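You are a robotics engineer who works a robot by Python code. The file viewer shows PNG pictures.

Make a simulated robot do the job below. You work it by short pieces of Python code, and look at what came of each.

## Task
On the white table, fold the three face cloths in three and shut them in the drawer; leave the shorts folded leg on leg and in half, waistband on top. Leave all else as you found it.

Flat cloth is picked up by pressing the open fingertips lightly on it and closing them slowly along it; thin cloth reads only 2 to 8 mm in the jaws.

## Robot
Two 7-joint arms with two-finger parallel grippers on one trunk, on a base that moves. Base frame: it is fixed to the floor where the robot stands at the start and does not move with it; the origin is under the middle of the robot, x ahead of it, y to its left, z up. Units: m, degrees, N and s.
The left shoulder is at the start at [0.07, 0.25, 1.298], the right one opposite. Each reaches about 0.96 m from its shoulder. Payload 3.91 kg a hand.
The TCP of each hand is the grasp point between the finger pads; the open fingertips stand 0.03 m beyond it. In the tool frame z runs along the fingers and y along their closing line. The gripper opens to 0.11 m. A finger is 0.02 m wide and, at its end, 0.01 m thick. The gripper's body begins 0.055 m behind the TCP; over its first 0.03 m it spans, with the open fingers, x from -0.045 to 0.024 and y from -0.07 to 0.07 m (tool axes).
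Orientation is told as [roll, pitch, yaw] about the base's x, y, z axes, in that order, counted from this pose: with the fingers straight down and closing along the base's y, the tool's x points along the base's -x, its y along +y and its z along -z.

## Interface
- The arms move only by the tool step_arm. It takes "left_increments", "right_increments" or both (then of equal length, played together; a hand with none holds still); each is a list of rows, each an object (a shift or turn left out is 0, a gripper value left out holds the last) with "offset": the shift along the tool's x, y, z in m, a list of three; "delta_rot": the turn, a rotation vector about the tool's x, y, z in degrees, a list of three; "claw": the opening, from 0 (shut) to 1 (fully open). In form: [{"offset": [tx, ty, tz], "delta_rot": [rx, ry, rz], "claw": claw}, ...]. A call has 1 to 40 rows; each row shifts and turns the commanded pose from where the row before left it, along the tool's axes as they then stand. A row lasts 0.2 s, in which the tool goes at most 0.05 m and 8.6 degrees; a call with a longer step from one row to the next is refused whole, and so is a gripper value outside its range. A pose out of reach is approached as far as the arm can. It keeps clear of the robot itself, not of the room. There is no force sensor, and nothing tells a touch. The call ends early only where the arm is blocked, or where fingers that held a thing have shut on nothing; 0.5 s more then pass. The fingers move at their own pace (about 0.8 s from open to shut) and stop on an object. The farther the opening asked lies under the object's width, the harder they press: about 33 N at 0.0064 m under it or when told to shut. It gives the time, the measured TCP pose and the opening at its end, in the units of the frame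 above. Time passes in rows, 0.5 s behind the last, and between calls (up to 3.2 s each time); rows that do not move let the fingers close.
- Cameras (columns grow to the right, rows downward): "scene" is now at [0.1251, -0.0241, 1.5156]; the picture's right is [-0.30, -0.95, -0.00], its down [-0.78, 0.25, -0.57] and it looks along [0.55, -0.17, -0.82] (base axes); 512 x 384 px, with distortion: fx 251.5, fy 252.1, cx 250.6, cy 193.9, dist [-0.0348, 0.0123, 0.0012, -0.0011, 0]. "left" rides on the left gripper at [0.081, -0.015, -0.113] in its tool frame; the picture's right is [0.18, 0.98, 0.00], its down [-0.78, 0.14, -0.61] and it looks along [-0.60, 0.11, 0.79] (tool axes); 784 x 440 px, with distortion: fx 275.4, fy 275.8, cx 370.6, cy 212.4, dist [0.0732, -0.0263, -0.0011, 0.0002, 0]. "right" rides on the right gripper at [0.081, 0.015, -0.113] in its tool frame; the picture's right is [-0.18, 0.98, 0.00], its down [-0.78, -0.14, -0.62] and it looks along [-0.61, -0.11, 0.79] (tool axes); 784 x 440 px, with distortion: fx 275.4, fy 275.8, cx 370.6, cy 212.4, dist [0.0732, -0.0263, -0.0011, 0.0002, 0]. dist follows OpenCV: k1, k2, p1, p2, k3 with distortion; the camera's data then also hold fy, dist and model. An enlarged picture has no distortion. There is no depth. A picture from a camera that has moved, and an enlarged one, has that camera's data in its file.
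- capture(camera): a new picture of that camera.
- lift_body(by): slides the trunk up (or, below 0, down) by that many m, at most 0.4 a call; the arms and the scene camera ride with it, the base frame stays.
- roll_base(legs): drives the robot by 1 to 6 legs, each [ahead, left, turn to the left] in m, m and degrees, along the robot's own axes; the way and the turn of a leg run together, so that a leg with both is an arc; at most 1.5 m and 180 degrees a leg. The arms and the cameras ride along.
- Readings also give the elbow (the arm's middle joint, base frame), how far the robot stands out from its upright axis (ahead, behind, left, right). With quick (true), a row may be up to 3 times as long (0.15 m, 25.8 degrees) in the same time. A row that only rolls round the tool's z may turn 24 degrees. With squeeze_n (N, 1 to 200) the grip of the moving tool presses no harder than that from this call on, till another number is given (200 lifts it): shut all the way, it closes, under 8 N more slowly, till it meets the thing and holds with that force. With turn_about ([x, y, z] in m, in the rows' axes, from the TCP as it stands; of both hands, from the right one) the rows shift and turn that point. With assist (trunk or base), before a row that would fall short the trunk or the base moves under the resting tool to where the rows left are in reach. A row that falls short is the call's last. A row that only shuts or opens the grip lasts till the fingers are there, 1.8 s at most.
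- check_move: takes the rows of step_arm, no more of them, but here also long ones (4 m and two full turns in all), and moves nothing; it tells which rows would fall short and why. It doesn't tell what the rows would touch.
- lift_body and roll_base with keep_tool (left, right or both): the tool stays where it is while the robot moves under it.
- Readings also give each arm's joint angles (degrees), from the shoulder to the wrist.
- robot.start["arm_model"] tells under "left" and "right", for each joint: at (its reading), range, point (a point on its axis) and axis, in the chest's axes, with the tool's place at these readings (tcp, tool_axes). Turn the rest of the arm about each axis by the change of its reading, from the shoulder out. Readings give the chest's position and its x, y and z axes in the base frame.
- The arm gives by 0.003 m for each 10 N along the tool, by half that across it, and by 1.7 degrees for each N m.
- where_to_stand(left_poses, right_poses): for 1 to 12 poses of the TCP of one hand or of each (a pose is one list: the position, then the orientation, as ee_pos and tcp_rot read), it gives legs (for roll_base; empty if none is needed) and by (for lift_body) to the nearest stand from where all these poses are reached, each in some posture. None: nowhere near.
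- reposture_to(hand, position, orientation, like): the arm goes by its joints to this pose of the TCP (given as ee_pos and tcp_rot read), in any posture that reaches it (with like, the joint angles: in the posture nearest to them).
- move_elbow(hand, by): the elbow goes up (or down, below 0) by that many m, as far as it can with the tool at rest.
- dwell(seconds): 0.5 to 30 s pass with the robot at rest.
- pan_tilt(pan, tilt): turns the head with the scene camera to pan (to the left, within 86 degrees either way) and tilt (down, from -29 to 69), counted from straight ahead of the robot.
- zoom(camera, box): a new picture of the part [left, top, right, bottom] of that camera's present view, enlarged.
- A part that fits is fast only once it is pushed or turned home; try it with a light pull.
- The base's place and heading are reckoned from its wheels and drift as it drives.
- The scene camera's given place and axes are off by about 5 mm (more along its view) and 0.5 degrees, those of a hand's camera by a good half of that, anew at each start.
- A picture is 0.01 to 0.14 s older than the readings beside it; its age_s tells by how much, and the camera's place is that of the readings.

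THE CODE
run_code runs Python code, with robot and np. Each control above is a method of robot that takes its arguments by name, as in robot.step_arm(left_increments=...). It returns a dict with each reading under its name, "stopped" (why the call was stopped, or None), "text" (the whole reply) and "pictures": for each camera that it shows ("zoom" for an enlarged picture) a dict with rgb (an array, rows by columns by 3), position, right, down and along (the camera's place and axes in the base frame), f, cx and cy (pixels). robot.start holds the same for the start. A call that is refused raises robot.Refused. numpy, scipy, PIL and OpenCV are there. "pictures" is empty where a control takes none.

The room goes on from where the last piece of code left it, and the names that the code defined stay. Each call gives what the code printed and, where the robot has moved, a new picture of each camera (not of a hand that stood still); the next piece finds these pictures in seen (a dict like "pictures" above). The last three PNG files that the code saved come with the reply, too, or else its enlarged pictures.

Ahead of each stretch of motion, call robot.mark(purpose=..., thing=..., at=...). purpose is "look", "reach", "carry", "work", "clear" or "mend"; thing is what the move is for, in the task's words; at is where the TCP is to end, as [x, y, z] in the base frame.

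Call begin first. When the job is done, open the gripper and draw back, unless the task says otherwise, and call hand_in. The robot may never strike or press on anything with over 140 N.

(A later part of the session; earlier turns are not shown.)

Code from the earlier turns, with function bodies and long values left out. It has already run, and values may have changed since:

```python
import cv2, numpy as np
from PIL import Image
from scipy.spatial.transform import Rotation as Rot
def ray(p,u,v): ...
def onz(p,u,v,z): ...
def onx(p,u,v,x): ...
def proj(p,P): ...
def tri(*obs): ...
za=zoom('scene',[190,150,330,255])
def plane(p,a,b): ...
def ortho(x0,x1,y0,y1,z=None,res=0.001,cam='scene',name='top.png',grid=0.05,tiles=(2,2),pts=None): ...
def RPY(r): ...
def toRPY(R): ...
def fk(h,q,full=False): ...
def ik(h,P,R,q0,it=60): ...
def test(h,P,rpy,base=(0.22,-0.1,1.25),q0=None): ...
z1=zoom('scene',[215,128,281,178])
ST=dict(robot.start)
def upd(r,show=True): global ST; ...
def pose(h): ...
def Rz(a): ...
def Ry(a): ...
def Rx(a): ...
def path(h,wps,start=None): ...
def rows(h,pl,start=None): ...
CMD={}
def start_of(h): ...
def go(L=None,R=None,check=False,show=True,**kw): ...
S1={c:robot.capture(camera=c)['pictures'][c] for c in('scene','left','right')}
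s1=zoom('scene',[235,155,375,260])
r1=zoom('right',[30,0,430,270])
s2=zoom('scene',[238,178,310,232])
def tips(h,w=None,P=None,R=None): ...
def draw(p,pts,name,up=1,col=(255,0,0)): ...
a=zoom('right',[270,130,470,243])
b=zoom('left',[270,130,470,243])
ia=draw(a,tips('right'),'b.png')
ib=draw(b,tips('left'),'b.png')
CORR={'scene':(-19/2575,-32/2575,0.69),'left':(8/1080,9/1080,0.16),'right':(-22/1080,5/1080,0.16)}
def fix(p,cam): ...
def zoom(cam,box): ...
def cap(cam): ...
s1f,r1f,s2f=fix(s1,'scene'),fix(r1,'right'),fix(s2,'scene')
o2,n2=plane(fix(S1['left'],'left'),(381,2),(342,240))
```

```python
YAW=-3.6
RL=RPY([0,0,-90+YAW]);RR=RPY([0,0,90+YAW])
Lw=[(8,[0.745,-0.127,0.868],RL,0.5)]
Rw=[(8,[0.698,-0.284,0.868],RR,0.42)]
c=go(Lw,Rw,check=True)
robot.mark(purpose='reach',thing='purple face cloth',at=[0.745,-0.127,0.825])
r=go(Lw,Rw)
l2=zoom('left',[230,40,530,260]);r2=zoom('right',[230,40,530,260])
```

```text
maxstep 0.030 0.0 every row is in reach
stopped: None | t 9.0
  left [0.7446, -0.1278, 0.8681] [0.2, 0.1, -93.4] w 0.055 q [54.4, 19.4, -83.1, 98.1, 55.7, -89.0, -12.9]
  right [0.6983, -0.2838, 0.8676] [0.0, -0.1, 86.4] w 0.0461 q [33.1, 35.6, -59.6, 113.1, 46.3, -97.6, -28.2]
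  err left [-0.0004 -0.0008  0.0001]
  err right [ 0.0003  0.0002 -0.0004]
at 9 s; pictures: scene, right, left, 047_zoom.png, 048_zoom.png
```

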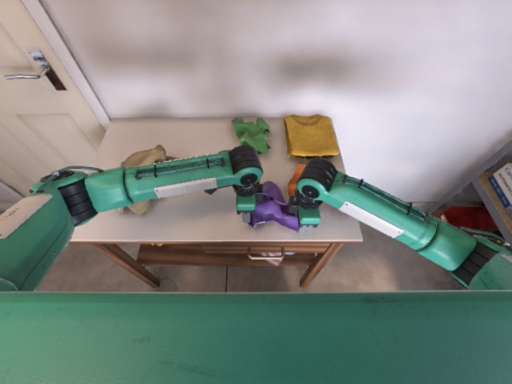

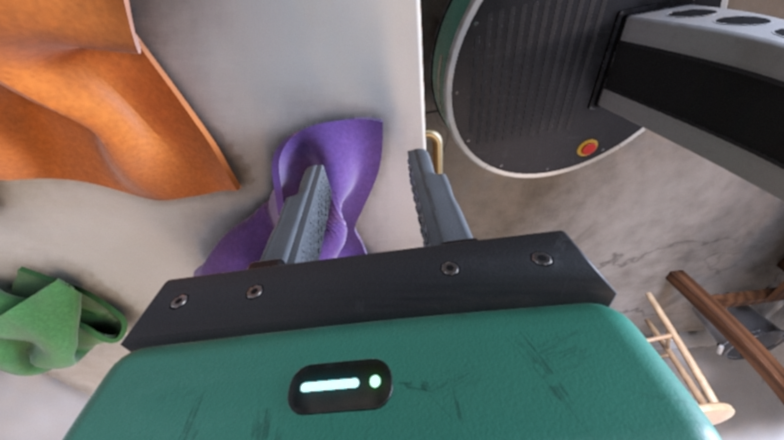

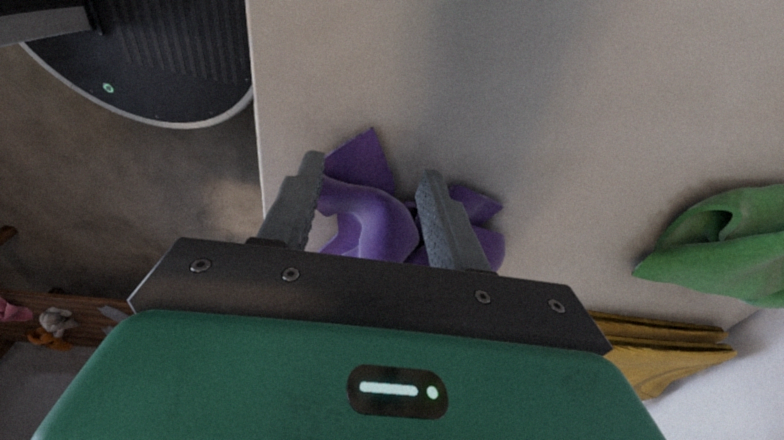

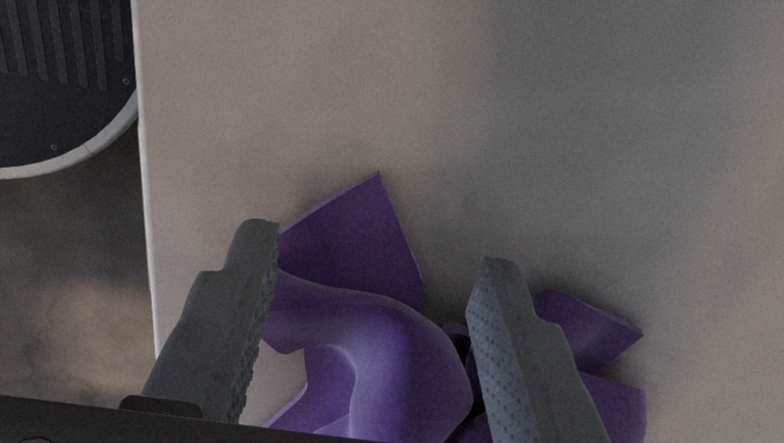

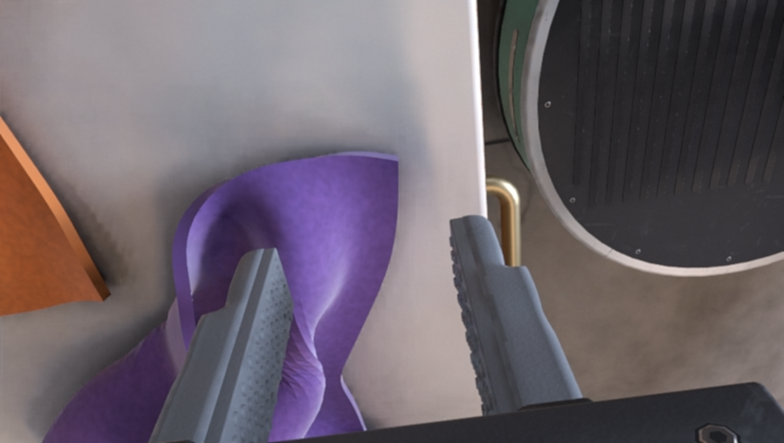

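```python
print('R: hand-hand',tri((r1f,610,343),(r2,398,160)),' with scene',tri((s1f,246,278),(r2,398,160)))
print('L: scene',tri((s2f,33,280),(l2,379,172)),tri((fix(z1,'scene'),58,294),(l2,379,172)))
print('L far corner',tri((s2f,127,64),(l2,643,334)))
print('orange NL',tri((s2f,368,153),(r2,105,298)))
def line2(pa,pb):
    (o1,n1),(o2,n2)=pa,pb;d=np.cross(n1,n2);d/=np.linalg.norm(d)
    out=[]
    for y in(-0.3,-0.1):
        out.append(np.linalg.solve(np.array([n1,n2,[0,1,0]]),[n1@o1,n2@o2,y]))
    return out
print('front edge L/R',line2(plane(l2,(133,5),(158,355)),plane(r2,(476,5),(487,210))))
print('front edge L/L',line2(plane(l2,(133,5),(158,355)),plane(fix(S1['left'],'left'),(381,2),(342,240))))
for z in(0.79,0.795,0.80):
    print(z,'L',onz(l2,379,172,z),onz(l2,420,280,z),onz(l2,283,232,z),'R',onz(r2,398,160,z),onz(r2,385,260,z),onz(r2,300,160,z))
```

```text
R: hand-hand (array([ 0.6858, -0.2967,  0.7964]), [0.0008984843681967784, 0.0008984843681967253])  with scene (array([ 0.6846, -0.2981,  0.8008]), [0.00025422110996101507, 0.00025422110996147895])
L: scene (array([ 0.7448, -0.1156,  0.7966]), [0.001293275995383962, 0.0012932759953840185]) (array([ 0.7439, -0.1144,  0.7953]), [0.000603295831047268, 0.0006032958310472731])
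L far corner (array([ 0.8577, -0.1674,  0.7984]), [0.0005151369152650698, 0.0005151369152647835])
orange NL (array([ 0.7989, -0.2749,  0.8039]), [0.0008849025235194807, 0.0008849025235196588])
front edge L/R [array([ 0.657 , -0.3   ,  0.7966]), array([ 0.6721, -0.1   ,  0.8074])]
front edge L/L [array([ 0.6552, -0.3   ,  0.7911]), array([ 0.6682, -0.1   ,  0.7957])]
0.79 L [ 0.7444 -0.117   0.79  ] [ 0.7656 -0.1578  0.79  ] [ 0.7122 -0.1435  0.79  ] R [ 0.6853 -0.2941  0.79  ] [ 0.6981 -0.2579  0.79  ] [ 0.7173 -0.302   0.79  ]
0.795 L [ 0.7441 -0.1151  0.795 ] [ 0.7647 -0.1549  0.795 ] [ 0.7127 -0.1409  0.795 ] R [ 0.6851 -0.2959  0.795 ] [ 0.6976 -0.2606  0.795 ] [ 0.7163 -0.3036  0.795 ]
0.8 L [ 0.7438 -0.1132  0.8   ] [ 0.7639 -0.1519  0.8   ] [ 0.7133 -0.1383  0.8   ] R [ 0.6849 -0.2977  0.8   ] [ 0.6971 -0.2634  0.8   ] [ 0.7152 -0.3052  0.8   ]
at 9 s; pictures: none, as the robot has not moved
```

```python
Lw=[(3,[0.737,-0.131,0.833],RL,0.45),(3,[0.737,-0.131,0.821],RL,0.45)]
Rw=[(3,[0.697,-0.286,0.833],RR,0.38),(3,[0.697,-0.286,0.821],RR,0.38)]
r=go(Lw,Rw)
def hands(box=(250,90,500,260),name='h.png'):
    a=zoom('left',box);b=zoom('right',box)
    ia=np.clip(a['rgb'].astype(float)*1.5,0,255).astype(np.uint8)
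    Image.fromarray(np.vstack([ia,b['rgb']])).save(name);return a,b
a,b=hands()
```

```text
stopped: None | t 10.5
  left [0.7369, -0.1313, 0.8278] [-0.5, -0.5, -93.9] w 0.0487 q [51.4, 18.5, -84.6, 94.0, 53.6, -84.9, -15.0]
  right [0.697, -0.2864, 0.8302] [-0.9, -0.1, 86.4] w 0.0423 q [30.8, 35.4, -61.3, 109.3, 42.8, -92.4, -29.9]
  err left [-0.0001 -0.0003  0.0068]
  err right [ 0.     -0.0004  0.0092]
at 11 s; pictures: scene, right, left, h.png
```

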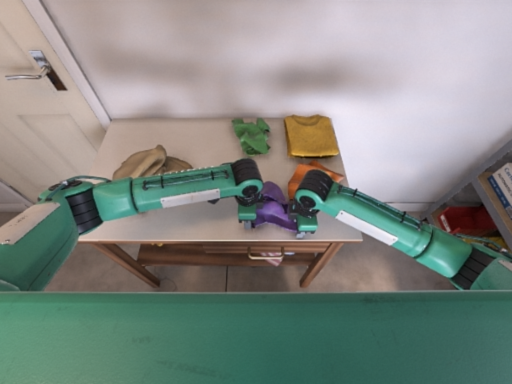

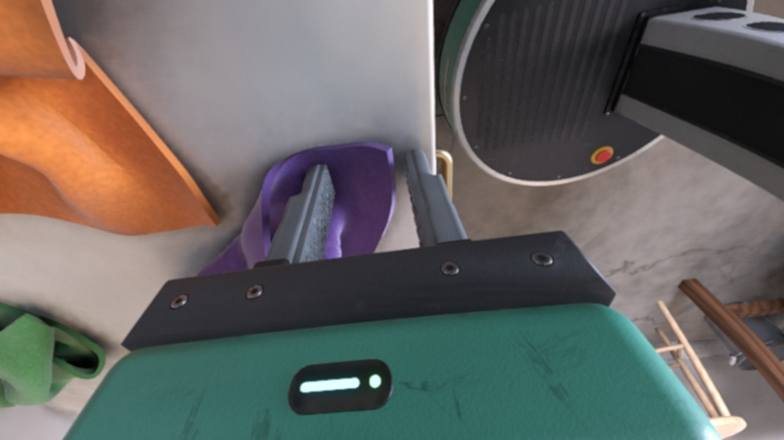

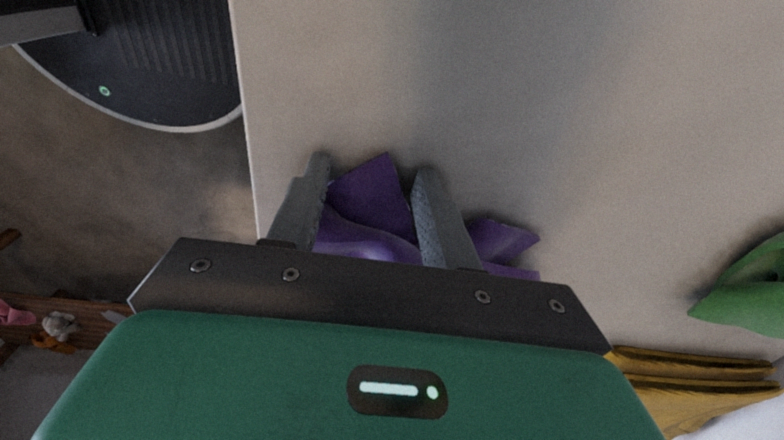

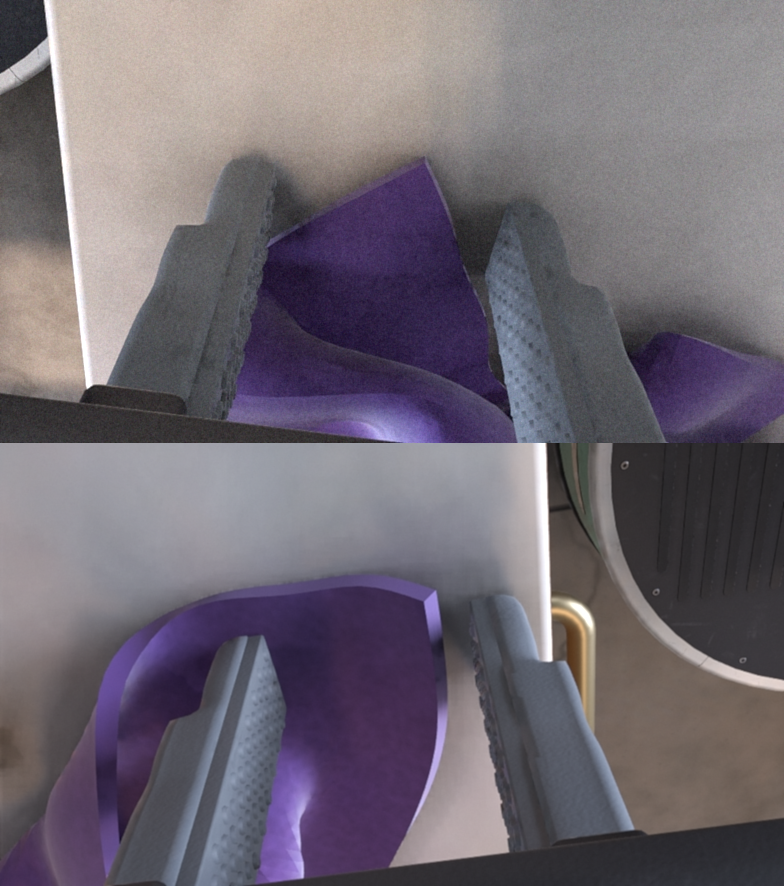

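```python
r=upd(robot.step_arm(left_increments=[{'offset':[0,0,-0.004]}],right_increments=[{'offset':[0,0,-0.005]}]))
```

```text
stopped: None | t 11.0
  left [0.7372, -0.1314, 0.828] [-0.7, -0.5, -93.9] w 0.049 q [51.4, 18.5, -84.5, 94.3, 53.8, -85.2, -15.0]
  right [0.697, -0.2864, 0.8306] [-0.6, -0.1, 86.4] w 0.0427 q [30.9, 35.5, -61.2, 109.6, 43.1, -92.8, -29.7]
at 11 s; pictures: scene
```

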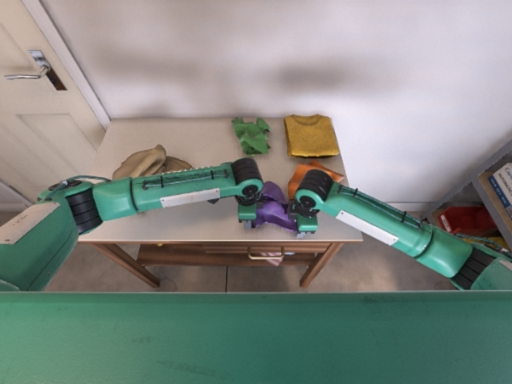

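```python
CMD['left']=(CMD['left'][0]+[0,0,0.004],CMD['left'][1]);CMD['right']=(CMD['right'][0]+[0,0,0.005],CMD['right'][1])
def start_of(h): return CMD[h]
def sync(*hs):
    for h in hs or('left','right'): CMD[h]=pose(h)
ZT=0.798;ZC=0.828
Lw=[(7,[0.737,-0.131,0.826],RL,0.0),(1,None,None,0)]
Rw=[(7,[0.697,-0.286,0.827],RR,0.0),(1,None,None,0)]
r=go(Lw,Rw)
a,b=hands()
```

```text
stopped: None | t 19.1
  left [0.7366, -0.1316, 0.828] [-0.5, -0.4, -93.8] w 0.0064 q [51.4, 18.4, -84.6, 94.4, 53.4, -85.3, -14.6]
  right [0.6967, -0.2852, 0.8313] [-0.2, -0.2, 86.4] w 0.0076 q [30.9, 35.4, -61.2, 109.5, 43.5, -93.0, -29.7]
  err left [-0.0004 -0.0006  0.002 ]
  err right [-0.0003  0.0008  0.0043]
at 19 s; pictures: scene, right, left, h.png
```

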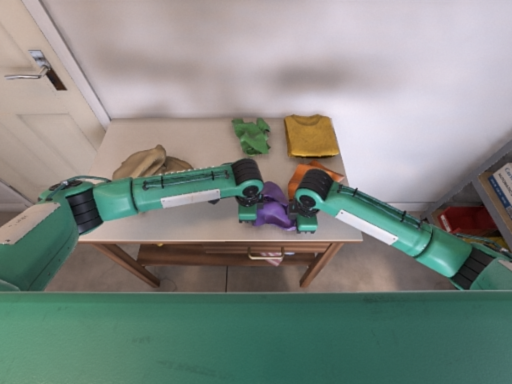

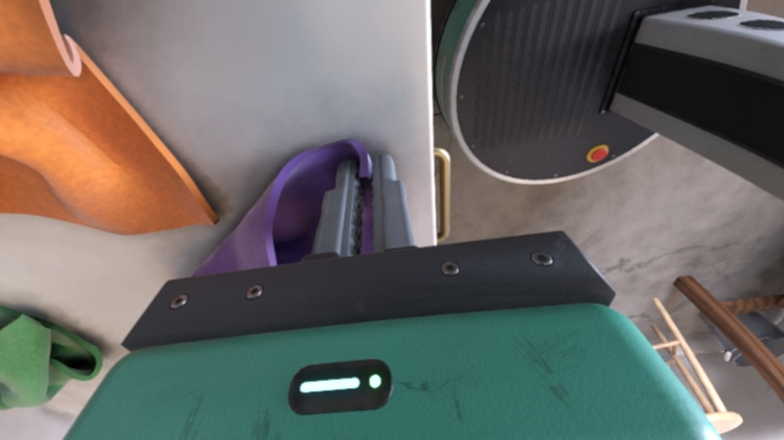

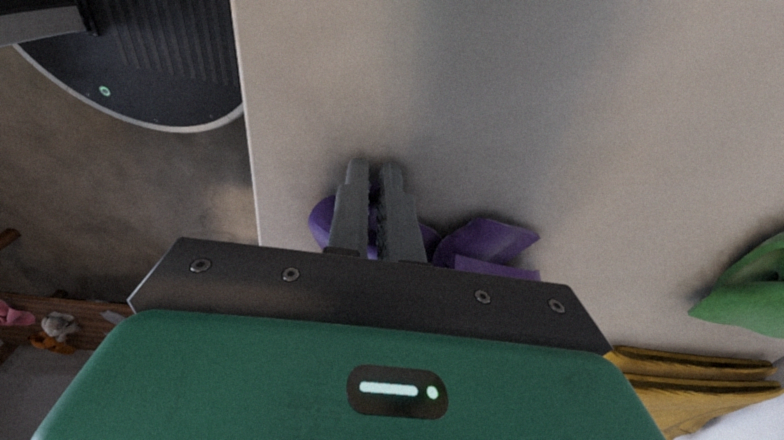

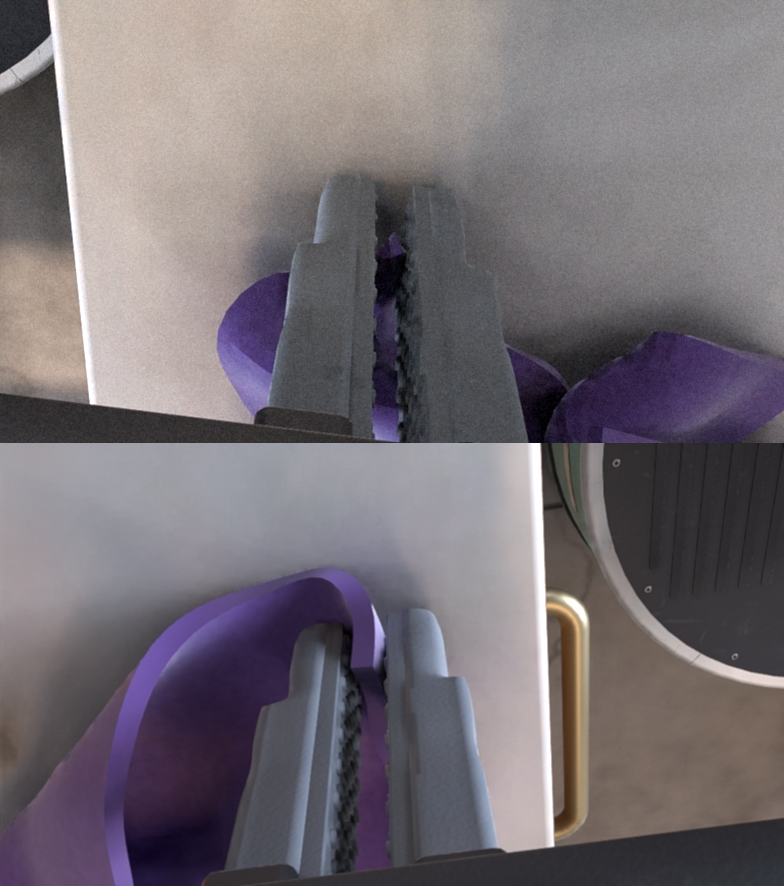

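```python
ex=Rz(YAW)@np.array([1.,0,0]);ey=Rz(YAW)@np.array([0,1.,0]);ez=np.array([0,0,1.])
O=np.array([0.668,-0.10,0.798])   # a point on the table's front edge
def T(u,v,h=0): return O+u*ex+v*ey+h*ez
def toT(P): d=np.array(P)-O; return np.stack([d@ex,d@ey,d@ez],-1)
print(toT(CMD['left'][0]),toT(CMD['right'][0]))
robot.mark(purpose='work',thing='purple face cloth',at=list(T(0.07,0.08,0.31)))
Lw=[(4,T(0.07,-0.015,0.10),RL,0),(8,T(0.07,0.075,0.31),RL,0)]
Rw=[(4,T(0.05,-0.178,0.10),RR,0),(8,T(0.07,-0.115,0.31),RR,0)]
r=go(Lw,Rw)
```

```text
[ 0.0708 -0.0266  0.028 ] [ 0.0406 -0.1838  0.029 ]
stopped: None | t 22.1
  left [0.7446, -0.029, 1.1077] [-0.4, -0.3, -93.7] w 0.006 q [77.9, 35.1, -75.9, 118.0, 84.8, -100.5, -9.0]
  right [0.7316, -0.2191, 1.1084] [0.0, -0.2, 86.2] w 0.0029 q [78.5, 31.7, -76.6, 116.9, 84.2, -100.7, -6.2]
  err left [ 0.002   0.0005 -0.0003]
  err right [0.001  0.0001 0.0004]
at 22 s; pictures: scene, right, left
```

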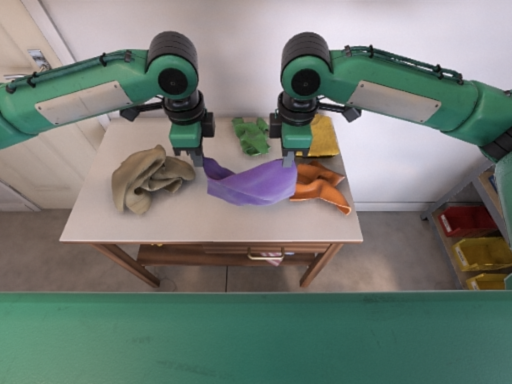

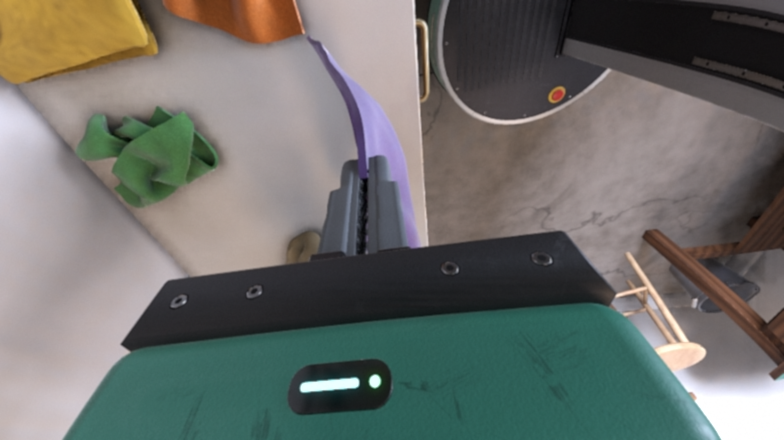

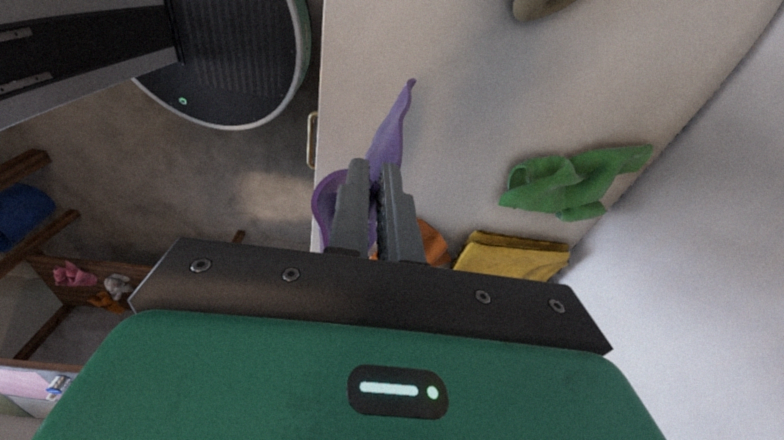

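```python
s=zoom('scene',[180,130,320,235])
a,b=hands((220,20,520,260))
```

```text
at 25 s; pictures: h.png
```

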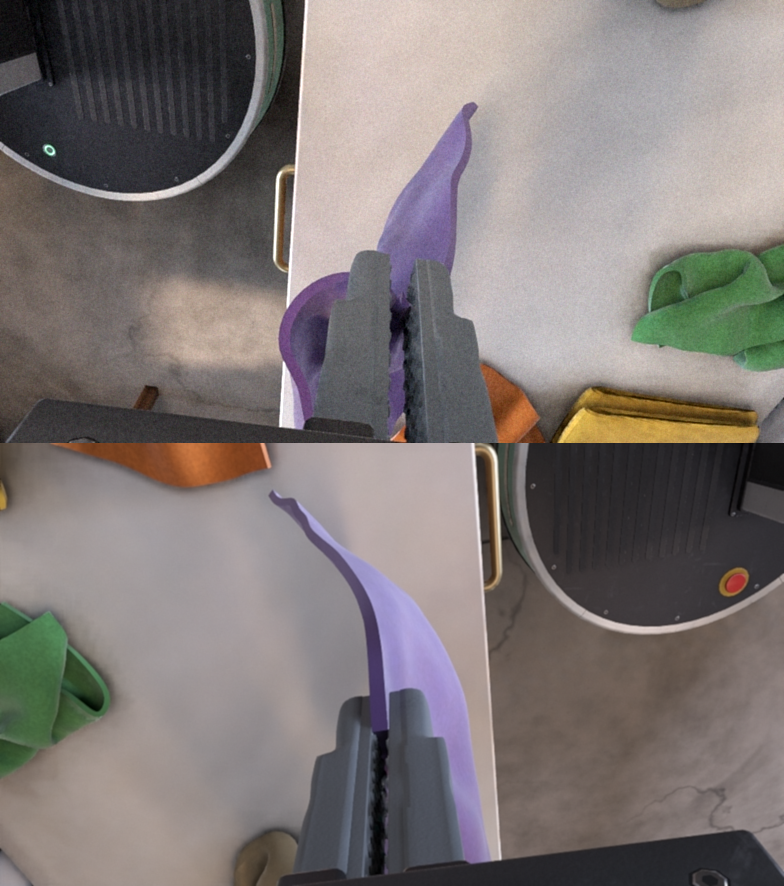

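```python
Image.fromarray(cv2.resize(s['rgb'],None,fx=2,fy=2,interpolation=cv2.INTER_CUBIC)).save('s.png')
for z in(0.83,0.84,0.85): print(z,toT(onz(a,470,103,z)),toT(onz(b,272,491-443,z)))
```

```text
0.83 [0.1206 0.0822 0.032 ] [ 0.1397 -0.1565  0.032 ]
0.84 [0.119  0.0841 0.042 ] [ 0.1375 -0.1575  0.042 ]
0.85 [0.1174 0.0861 0.052 ] [ 0.1353 -0.1584  0.052 ]
at 25 s; pictures: s.png
```

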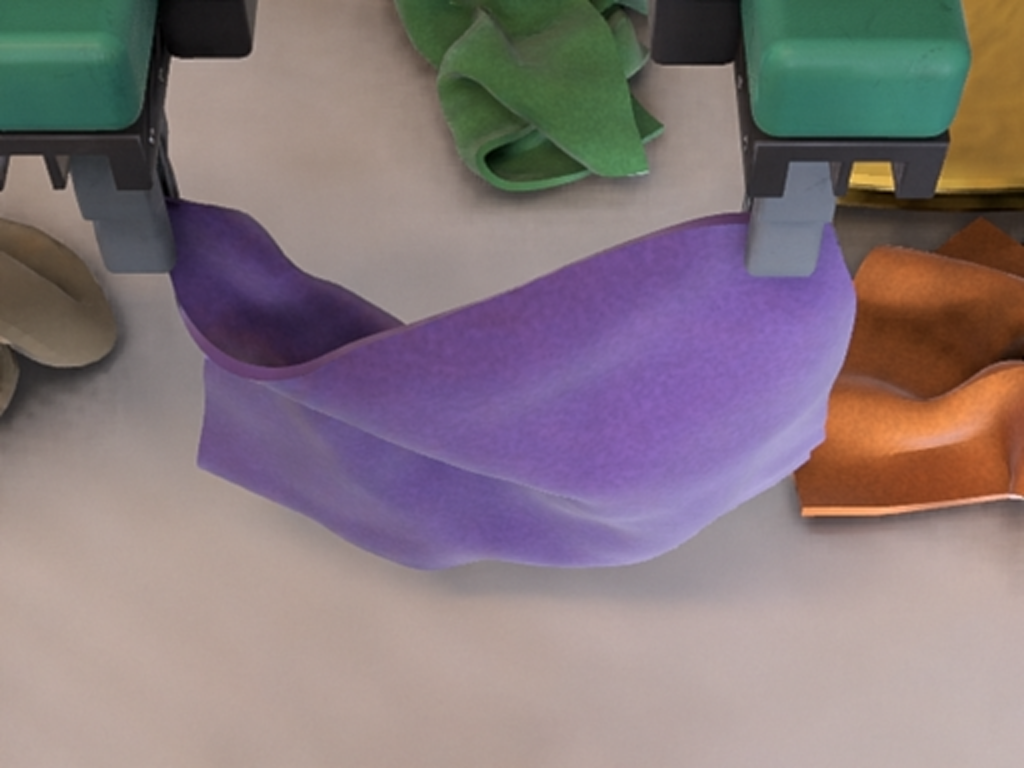

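```python
E=[(172,265),(185,320),(215,358),(270,376),(330,360),(405,325),(500,292),(600,252),(680,225),(750,215)]
for zs in ([1.085,1.08,1.075,1.07,1.07,1.07,1.075,1.08,1.088,1.092],[1.085,1.075,1.06,1.05,1.05,1.055,1.065,1.075,1.085,1.092]):
    P=np.array([onz(s,u/2,v/2,z) for (u,v),z in zip(E,zs)]);print(np.linalg.norm(np.diff(P,axis=0),axis=1).sum(),toT(P[[0,3,-1]]))
print('BL',tri((s,198/2,465/2),(a,470,103)),'BR',tri((s,826/2,438/2),(b,272,491-443)))
```

```text
0.20159558975079667 [[ 0.0558  0.0662  0.287 ]
 [ 0.0262  0.0368  0.272 ]
 [ 0.0691 -0.1051  0.294 ]]
0.20845250559559153 [[ 0.0558  0.0662  0.287 ]
 [ 0.0403  0.04    0.252 ]
 [ 0.0691 -0.1051  0.294 ]]
BL (array([ 0.7856, -0.0146,  0.8854]), [0.0006310928486296812, 0.0006310928486297657]) BR (array([ 0.7847, -0.2704,  0.884 ]), [0.0011896276441762136, 0.001189627644176248])
at 25 s; pictures: none, as the robot has not moved
```

```python
Lw=[(7,T(0.235,0.092,0.285),RL,0)]
Rw=[(7,T(0.235,-0.126,0.285),RR,0)]
c=go(Lw,Rw,check=True)
r=go(Lw,Rw)
def big(cam,box,name='s.png',k=2):
    s=zoom(cam,box);im=s['rgb']
    if cam=='left': im=np.clip(im.astype(float)*1.5,0,255).astype(np.uint8)
    im=cv2.resize(im,None,fx=k,fy=k,interpolation=cv2.INTER_CUBIC);Image.fromarray(im).save(name)
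    s=dict(s);s['rgb']=im;s['f']*=k;s['cx']=(s['cx']+.5)*k-.5;s['cy']=(s['cy']+.5)*k-.5
    if 'fy' in s: s['fy']*=k
    return s
s=big('scene',[180,95,320,200])
a,b=hands((220,20,520,260))
```

```text
maxstep 0.024 0.0 every row is in reach
stopped: None | t 27.2
  left [0.9097, -0.0224, 1.082] [-0.3, -0.3, -93.8] w 0.006 q [78.5, 28.2, -76.6, 87.2, 79.6, -97.0, -33.1]
  right [0.8944, -0.2398, 1.0836] [0.0, 0.1, 86.2] w 0.0029 q [79.6, 25.1, -78.1, 86.1, 79.8, -96.6, -30.3]
  err left [ 0.0014  0.0005 -0.001 ]
  err right [-0.0002  0.0007  0.0006]
at 28 s; pictures: scene, right, left, s.png, h.png
```

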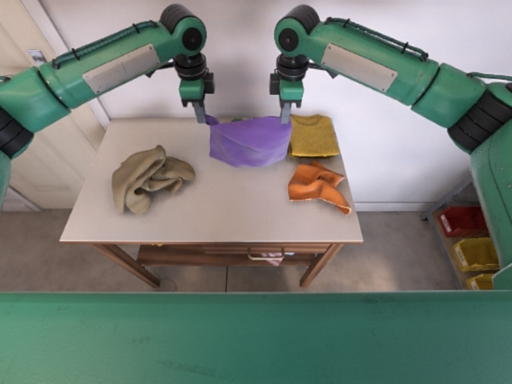

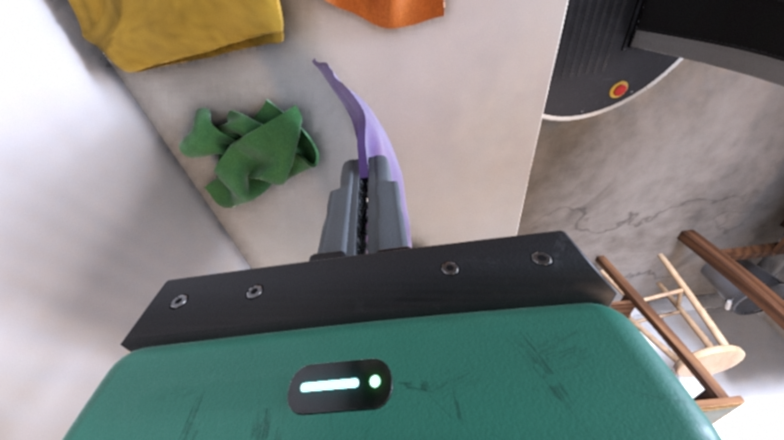

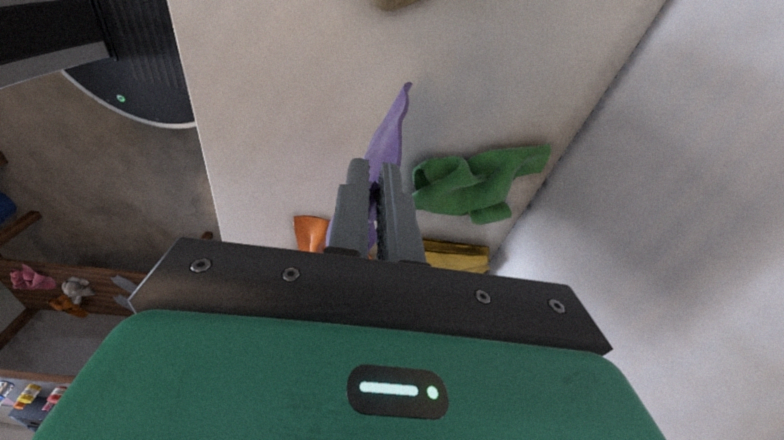

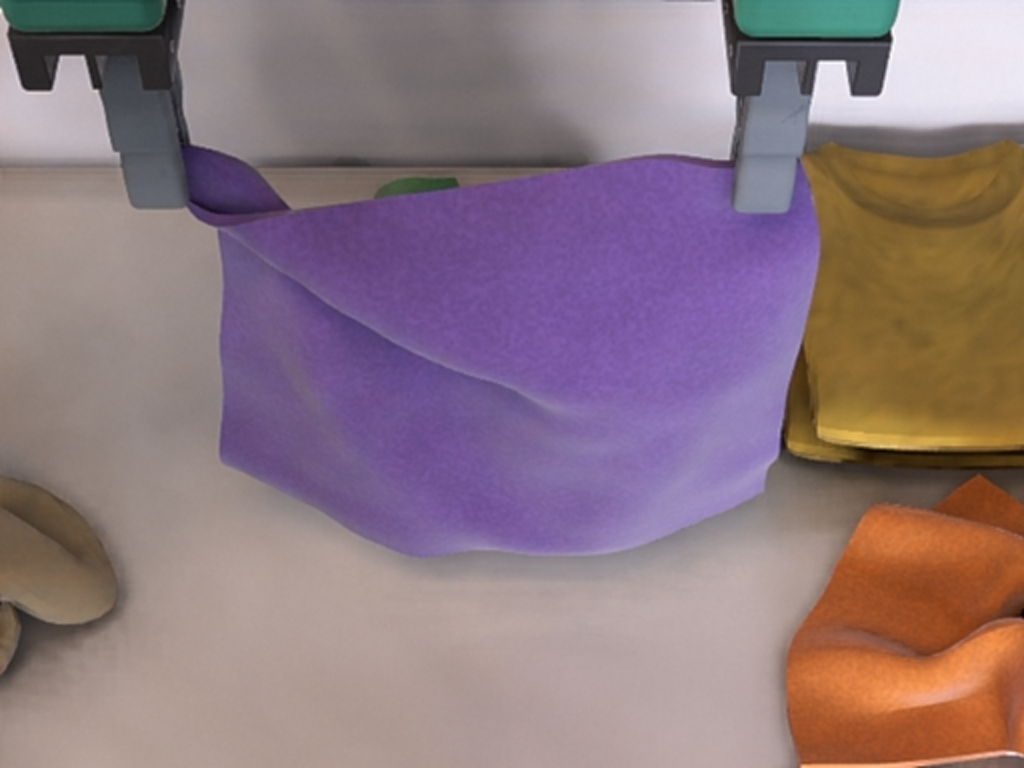

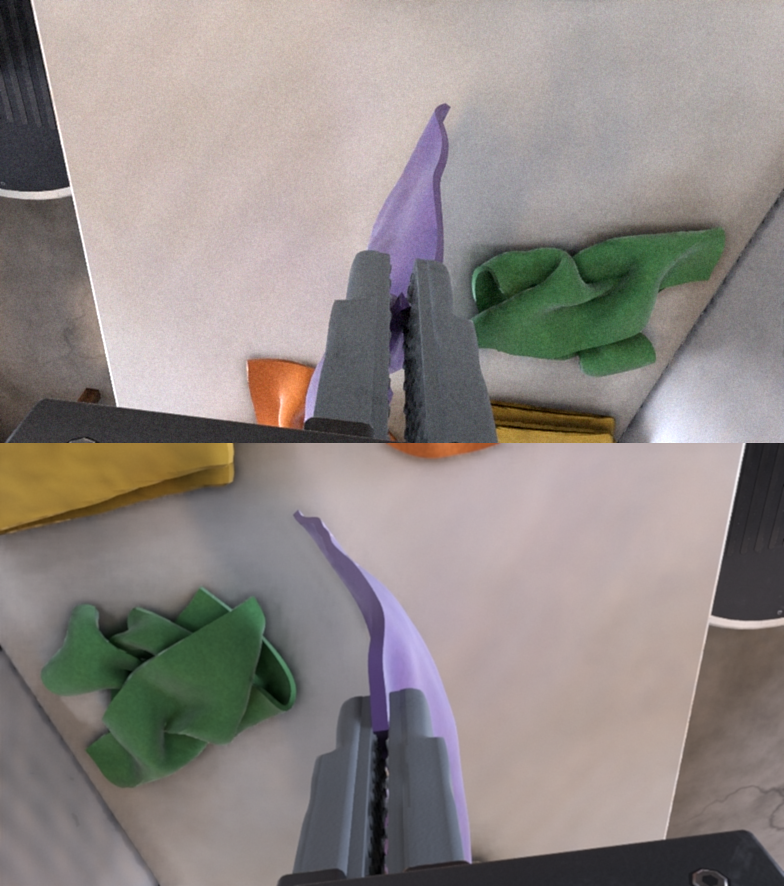

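```python
print('BL',tri((s,220,457),(a,443,105)),'BR',tri((s,764,490),(b,297,511-443)))
G0=dict(l=a,r=b)
vl,vr=0.118,-0.106
pts=[(3,0.235,0.245),(5,0.165,0.165),(5,0.085,0.085),(4,0.025,0.048)]
Lw=[(n,T(u,vl,h),RL,0) for n,u,h in pts]
Rw=[(n,T(u,vr,h),RR,0) for n,u,h in pts]
r=go(Lw,Rw)
def tmap(u0,u1,v0,v1,h=0.003,res=0.0005,cam='scene',name='top.png',grid=0.05,tiles=(2,2),pts=None,gain=1.0):
    p=cap(cam)
    H=int(round((u1-u0)/res));W=int(round((v1-v0)/res));out=np.zeros((H,W,3),np.uint8)
    us=u1-(np.arange(H)+.5)*res;vs=v1-(np.arange(W)+.5)*res;hh,ww=p['rgb'].shape[:2]
    for i in range(tiles[0]):
        for j in range(tiles[1]):
            a,b=i*H//tiles[0],(i+1)*H//tiles[0];c,d=j*W//tiles[1],(j+1)*W//tiles[1]
            cs=proj(p,np.array([T(us[a],vs[c],h),T(us[a],vs[d-1],h),T(us[b-1],vs[c],h),T(us[b-1],vs[d-1],h)]))
            box=[max(0,cs[:,0].min()-4),max(0,cs[:,1].min()-4),min(ww,cs[:,0].max()+4),min(hh,cs[:,1].max()+4)]
            try:q=zoom(cam,box)
            except Exception as e: print('zoom fail',box);continue
            U,V=np.meshgrid(us[a:b],vs[c:d],indexing='ij')
            P=O+U[...,None]*ex+V[...,None]*ey+h*ez-q['position']
            zz=P@q['along'];x=q['f']*(P@q['right'])/zz+q['cx'];y=q['f']*(P@q['down'])/zz+q['cy']
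            out[a:b,c:d]=cv2.remap(np.ascontiguousarray(q['rgb']),x.astype(np.float32),y.astype(np.float32),cv2.INTER_CUBIC)
    if gain!=1: out=np.clip(out*float(gain),0,255).astype(np.uint8)
    raw=out.copy();ov=out.copy()
    for u in np.arange(np.ceil(u0/grid-1e-6)*grid,u1,grid): r=int((u1-u)/res);cv2.line(ov,(0,r),(W,r),(0,0,0),1)
    for v in np.arange(np.ceil(v0/grid-1e-6)*grid,v1,grid): c=int((v1-v)/res);cv2.line(ov,(c,0),(c,H),(0,0,0),1)
    out=cv2.addWeighted(out,0.75,ov,0.25,0)
    for u in np.arange(np.ceil(u0/grid-1e-6)*grid,u1,grid): cv2.putText(out,'%.2f'%u,(2,int((u1-u)/res)-2),0,0.42,(0,0,255),1)
    for v in np.arange(np.ceil(v0/grid-1e-6)*grid,v1,grid): cv2.putText(out,'%.2f'%v,(int((v1-v)/res)+2,12),0,0.42,(0,0,255),1)
    if pts is not None:
        for q in pts: cv2.circle(out,(int((v1-q[1])/res),int((u1-q[0])/res)),4,(255,0,0),1)
    Image.fromarray(out).save(name)
    return dict(img=raw,u1=u1,v1=v1,res=res,h=h,pos=p['position'])
m=tmap(-0.03,0.37,-0.24,0.24)
a,b=hands((130,20,630,300))
```

```text
BL (array([ 0.9375, -0.0136,  0.8694]), [0.0051953452265469284, 0.0051953452265469475]) BR (array([ 0.9459, -0.2751,  0.8208]), [0.001067510383414503, 0.0010675103834143435])
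stopped: None | t 34.8
  left [0.7015, 0.0169, 0.8452] [-0.1, -0.1, -93.8] w 0.006 q [54.2, 40.8, -90.0, 113.1, 55.5, -79.6, -14.6]
  right [0.6866, -0.2072, 0.8462] [-0.1, 0.0, 86.4] w 0.0029 q [56.6, 30.3, -92.9, 109.4, 55.7, -81.7, -7.6]
  err left [ 0.0011  0.0007 -0.0008]
  err right [0.0003 0.0002 0.0002]
at 35 s; pictures: scene, right, left, top.png, h.png
```

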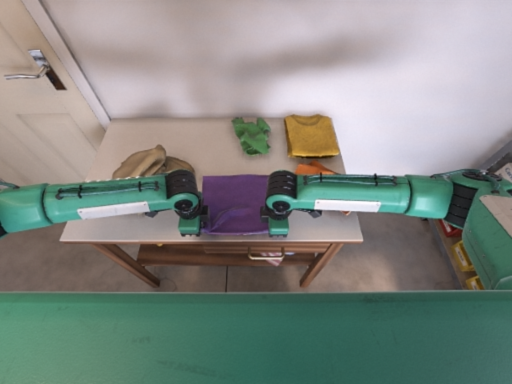

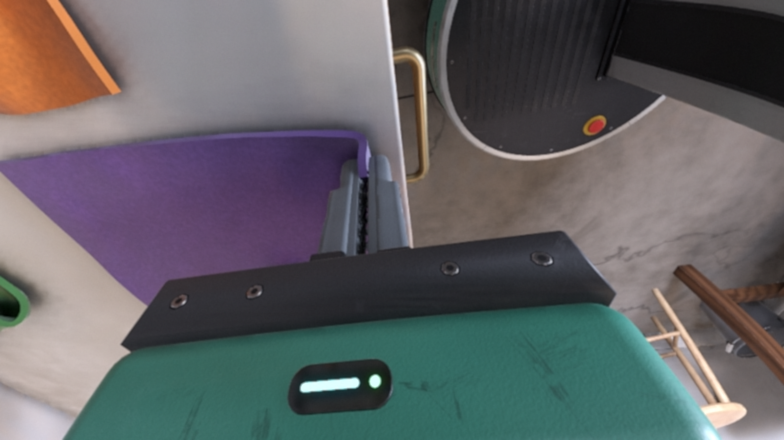

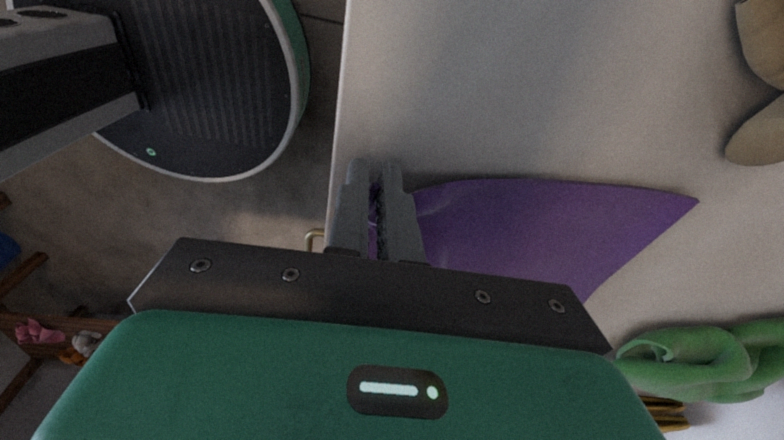

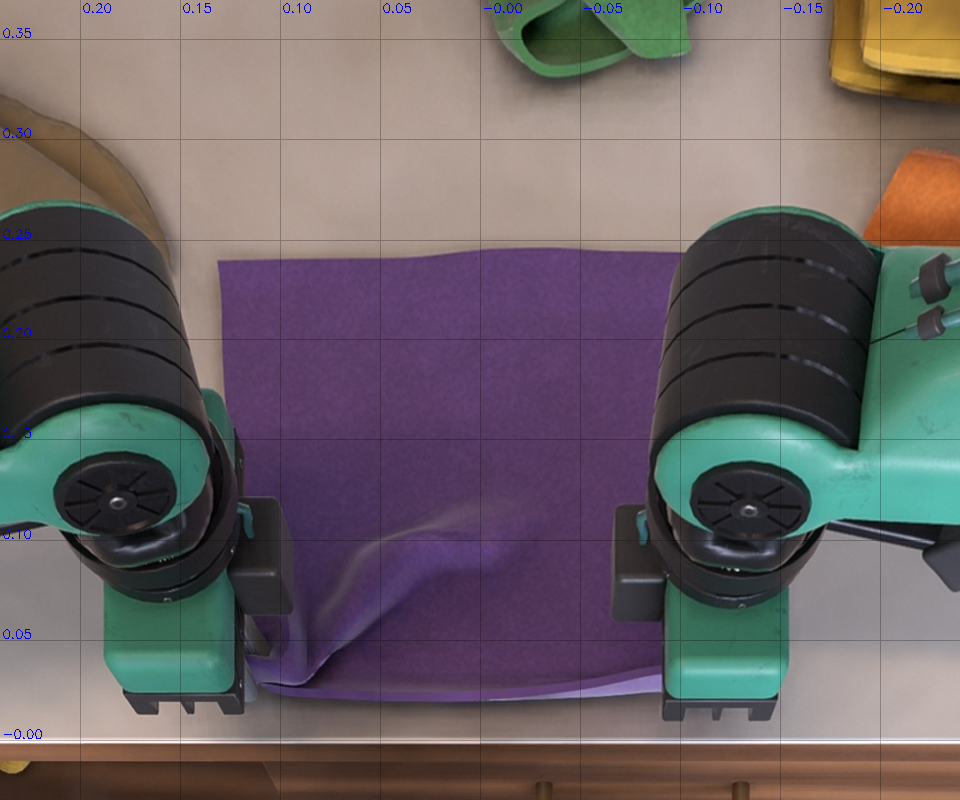

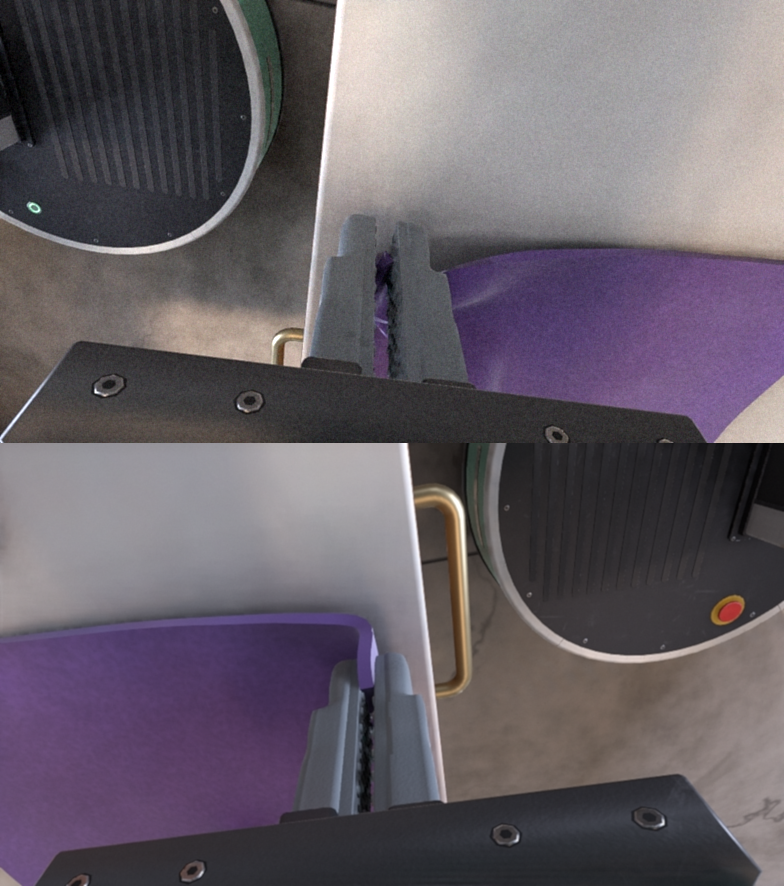

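```python
print('far right',toT(onz(cap('right'),0,161,0.801)),'far left',toT(onz(cap('left'),698,201,0.801)))
def tilt(R,th): return Rot.from_rotvec(ey*np.radians(th)).as_matrix()@R
def tipw(n,u,v,h,R,c): return (n,T(u,v,h)-0.03*R[:,2],R,c)
arc=[(2,0.045,0.045,5),(2,0.080,0.058,13),(2,0.115,0.043,22),(3,0.133,0.016,30)]
vls=[0.120,0.123,0.125,0.126]
Lw=[tipw(n,u,v,h,tilt(RL,th),0) for (n,u,h,th),v in zip(arc,vls)]
Rw=[tipw(n,u,-0.106,h,tilt(RR,th),0) for n,u,h,th in arc]
c=go(Lw,Rw,check=True)
if 'every row' in c['text']:
    robot.mark(purpose='work',thing='purple face cloth',at=list(Lw[-1][1]))
    r=go(Lw,Rw)
    m=tmap(-0.03,0.30,-0.2,0.2)
    a,b=hands((130,20,630,300))
```

```text
far right [ 0.2434 -0.1436  0.003 ] far left [0.2427 0.1278 0.003 ]
maxstep 0.023 4.5 every row is in reach
stopped: None | t 37.0
  left [0.8242, 0.0167, 0.8393] [-30.4, -0.5, -93.9] w 0.0059 q [60.3, 25.0, -84.7, 69.4, 88.6, -95.1, -46.1]
  right [0.8092, -0.2143, 0.8396] [30.0, 0.0, 86.2] w 0.0028 q [60.3, 15.9, -84.5, 65.1, 87.8, -94.9, -40.7]
  err left [ 0.0006  0.0002 -0.0007]
  err right [ 0.0001  0.0008 -0.0004]
at 37 s; pictures: scene, right, left, top.png, h.png
```

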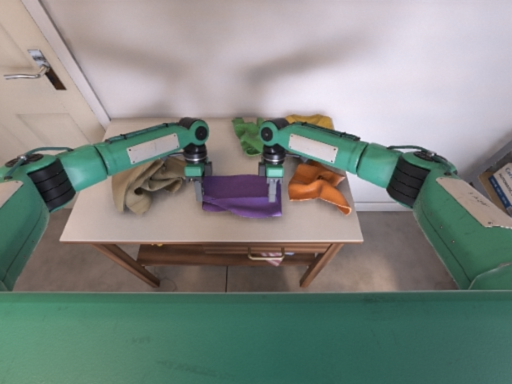

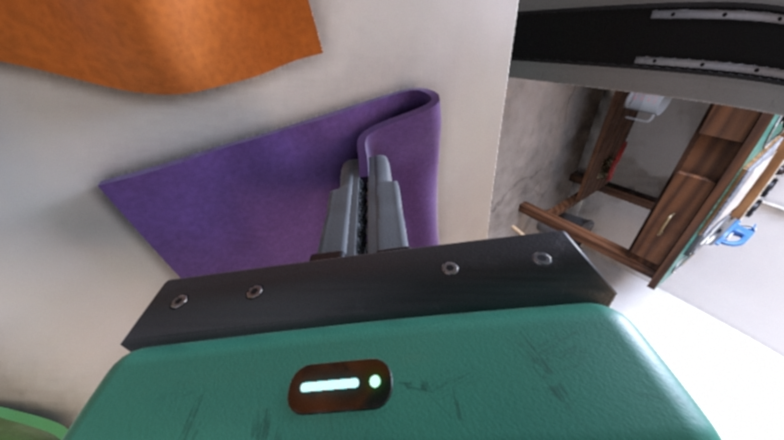

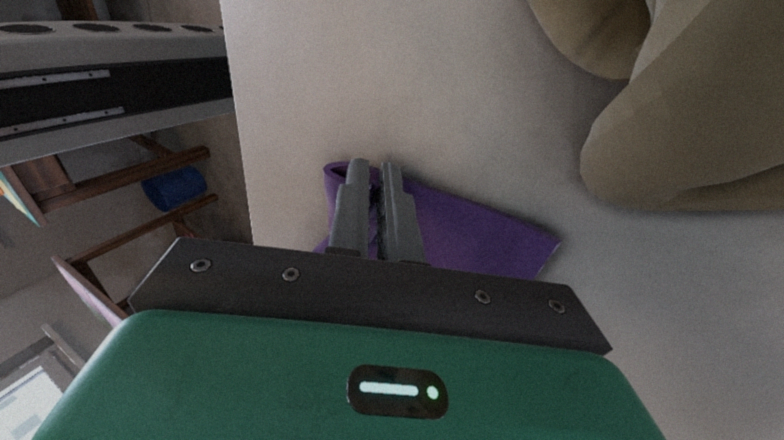

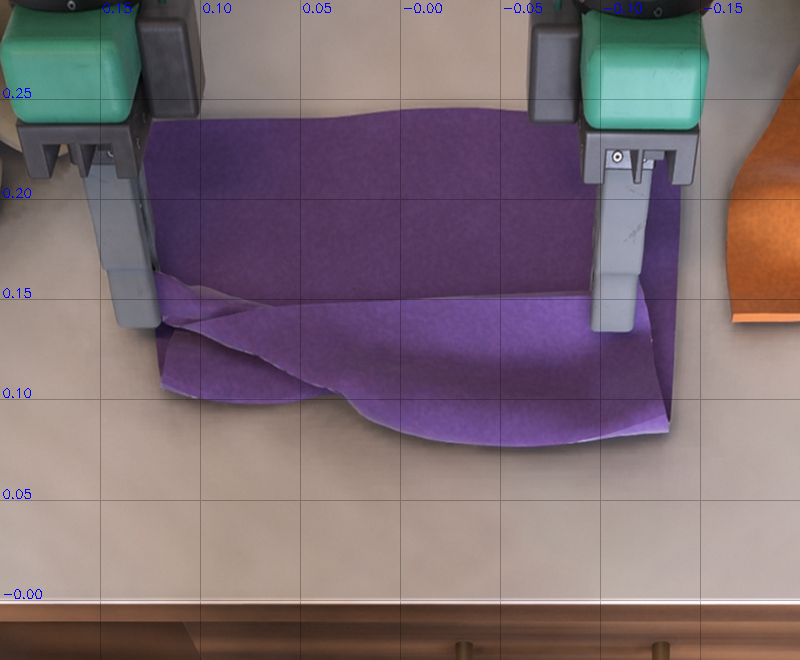

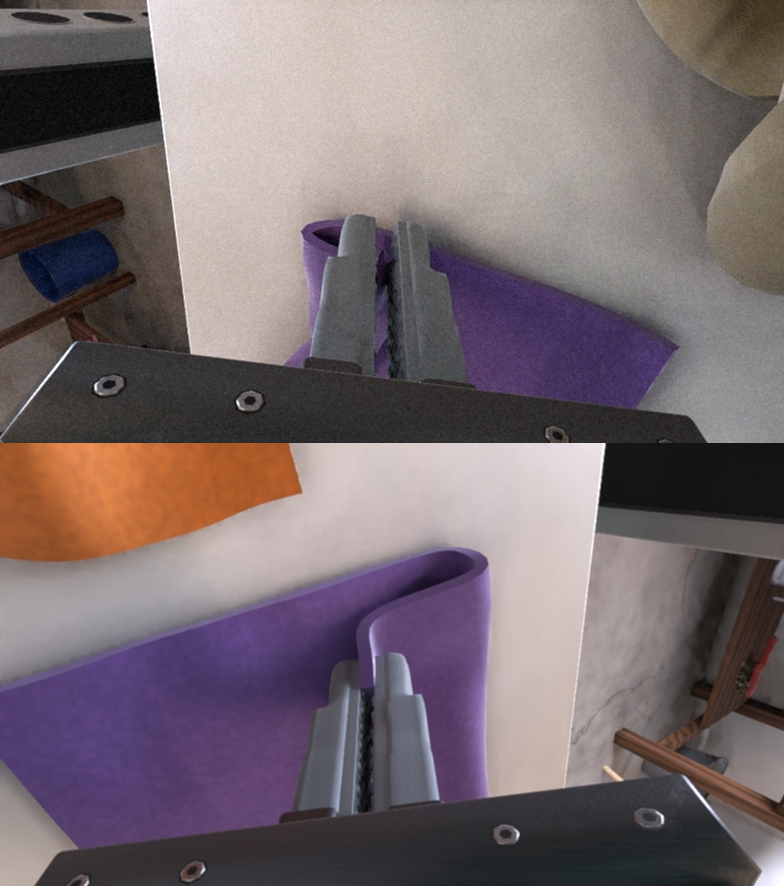

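```python
arc=[(2,0.115,0.040,22),(2,0.080,0.052,13),(2,0.045,0.038,5),(3,0.020,0.012,0)]
Lw=[tipw(n,u,0.126,h,tilt(RL,th),0) for n,u,h,th in arc]+[(2,None,None,0.4),tipw(4,0.005,0.135,0.06,RL,0.4)]
Rw=[tipw(n,u,-0.112,h,tilt(RR,th),0) for n,u,h,th in arc]+[(6,None,None,0)]
robot.mark(purpose='mend',thing='purple face cloth',at=list(Lw[-1][1]))
r=go(Lw,Rw)
m=tmap(-0.06,0.30,-0.2,0.2)
a,b=hands((130,20,630,300))
```

```text
stopped: None | t 40.9
  left [0.6827, 0.0354, 0.8873] [-0.2, -0.1, -93.8] w 0.0438 q [57.2, 45.3, -89.8, 120.8, 58.2, -82.3, -12.5]
  right [0.6809, -0.2125, 0.8407] [0.2, 0.1, 86.4] w 0.0028 q [56.5, 31.1, -93.9, 109.7, 55.5, -80.8, -7.4]
  err left [ 0.0012  0.001  -0.0007]
  err right [-0.      0.0005  0.0007]
at 41 s; pictures: scene, right, left, top.png, h.png
```

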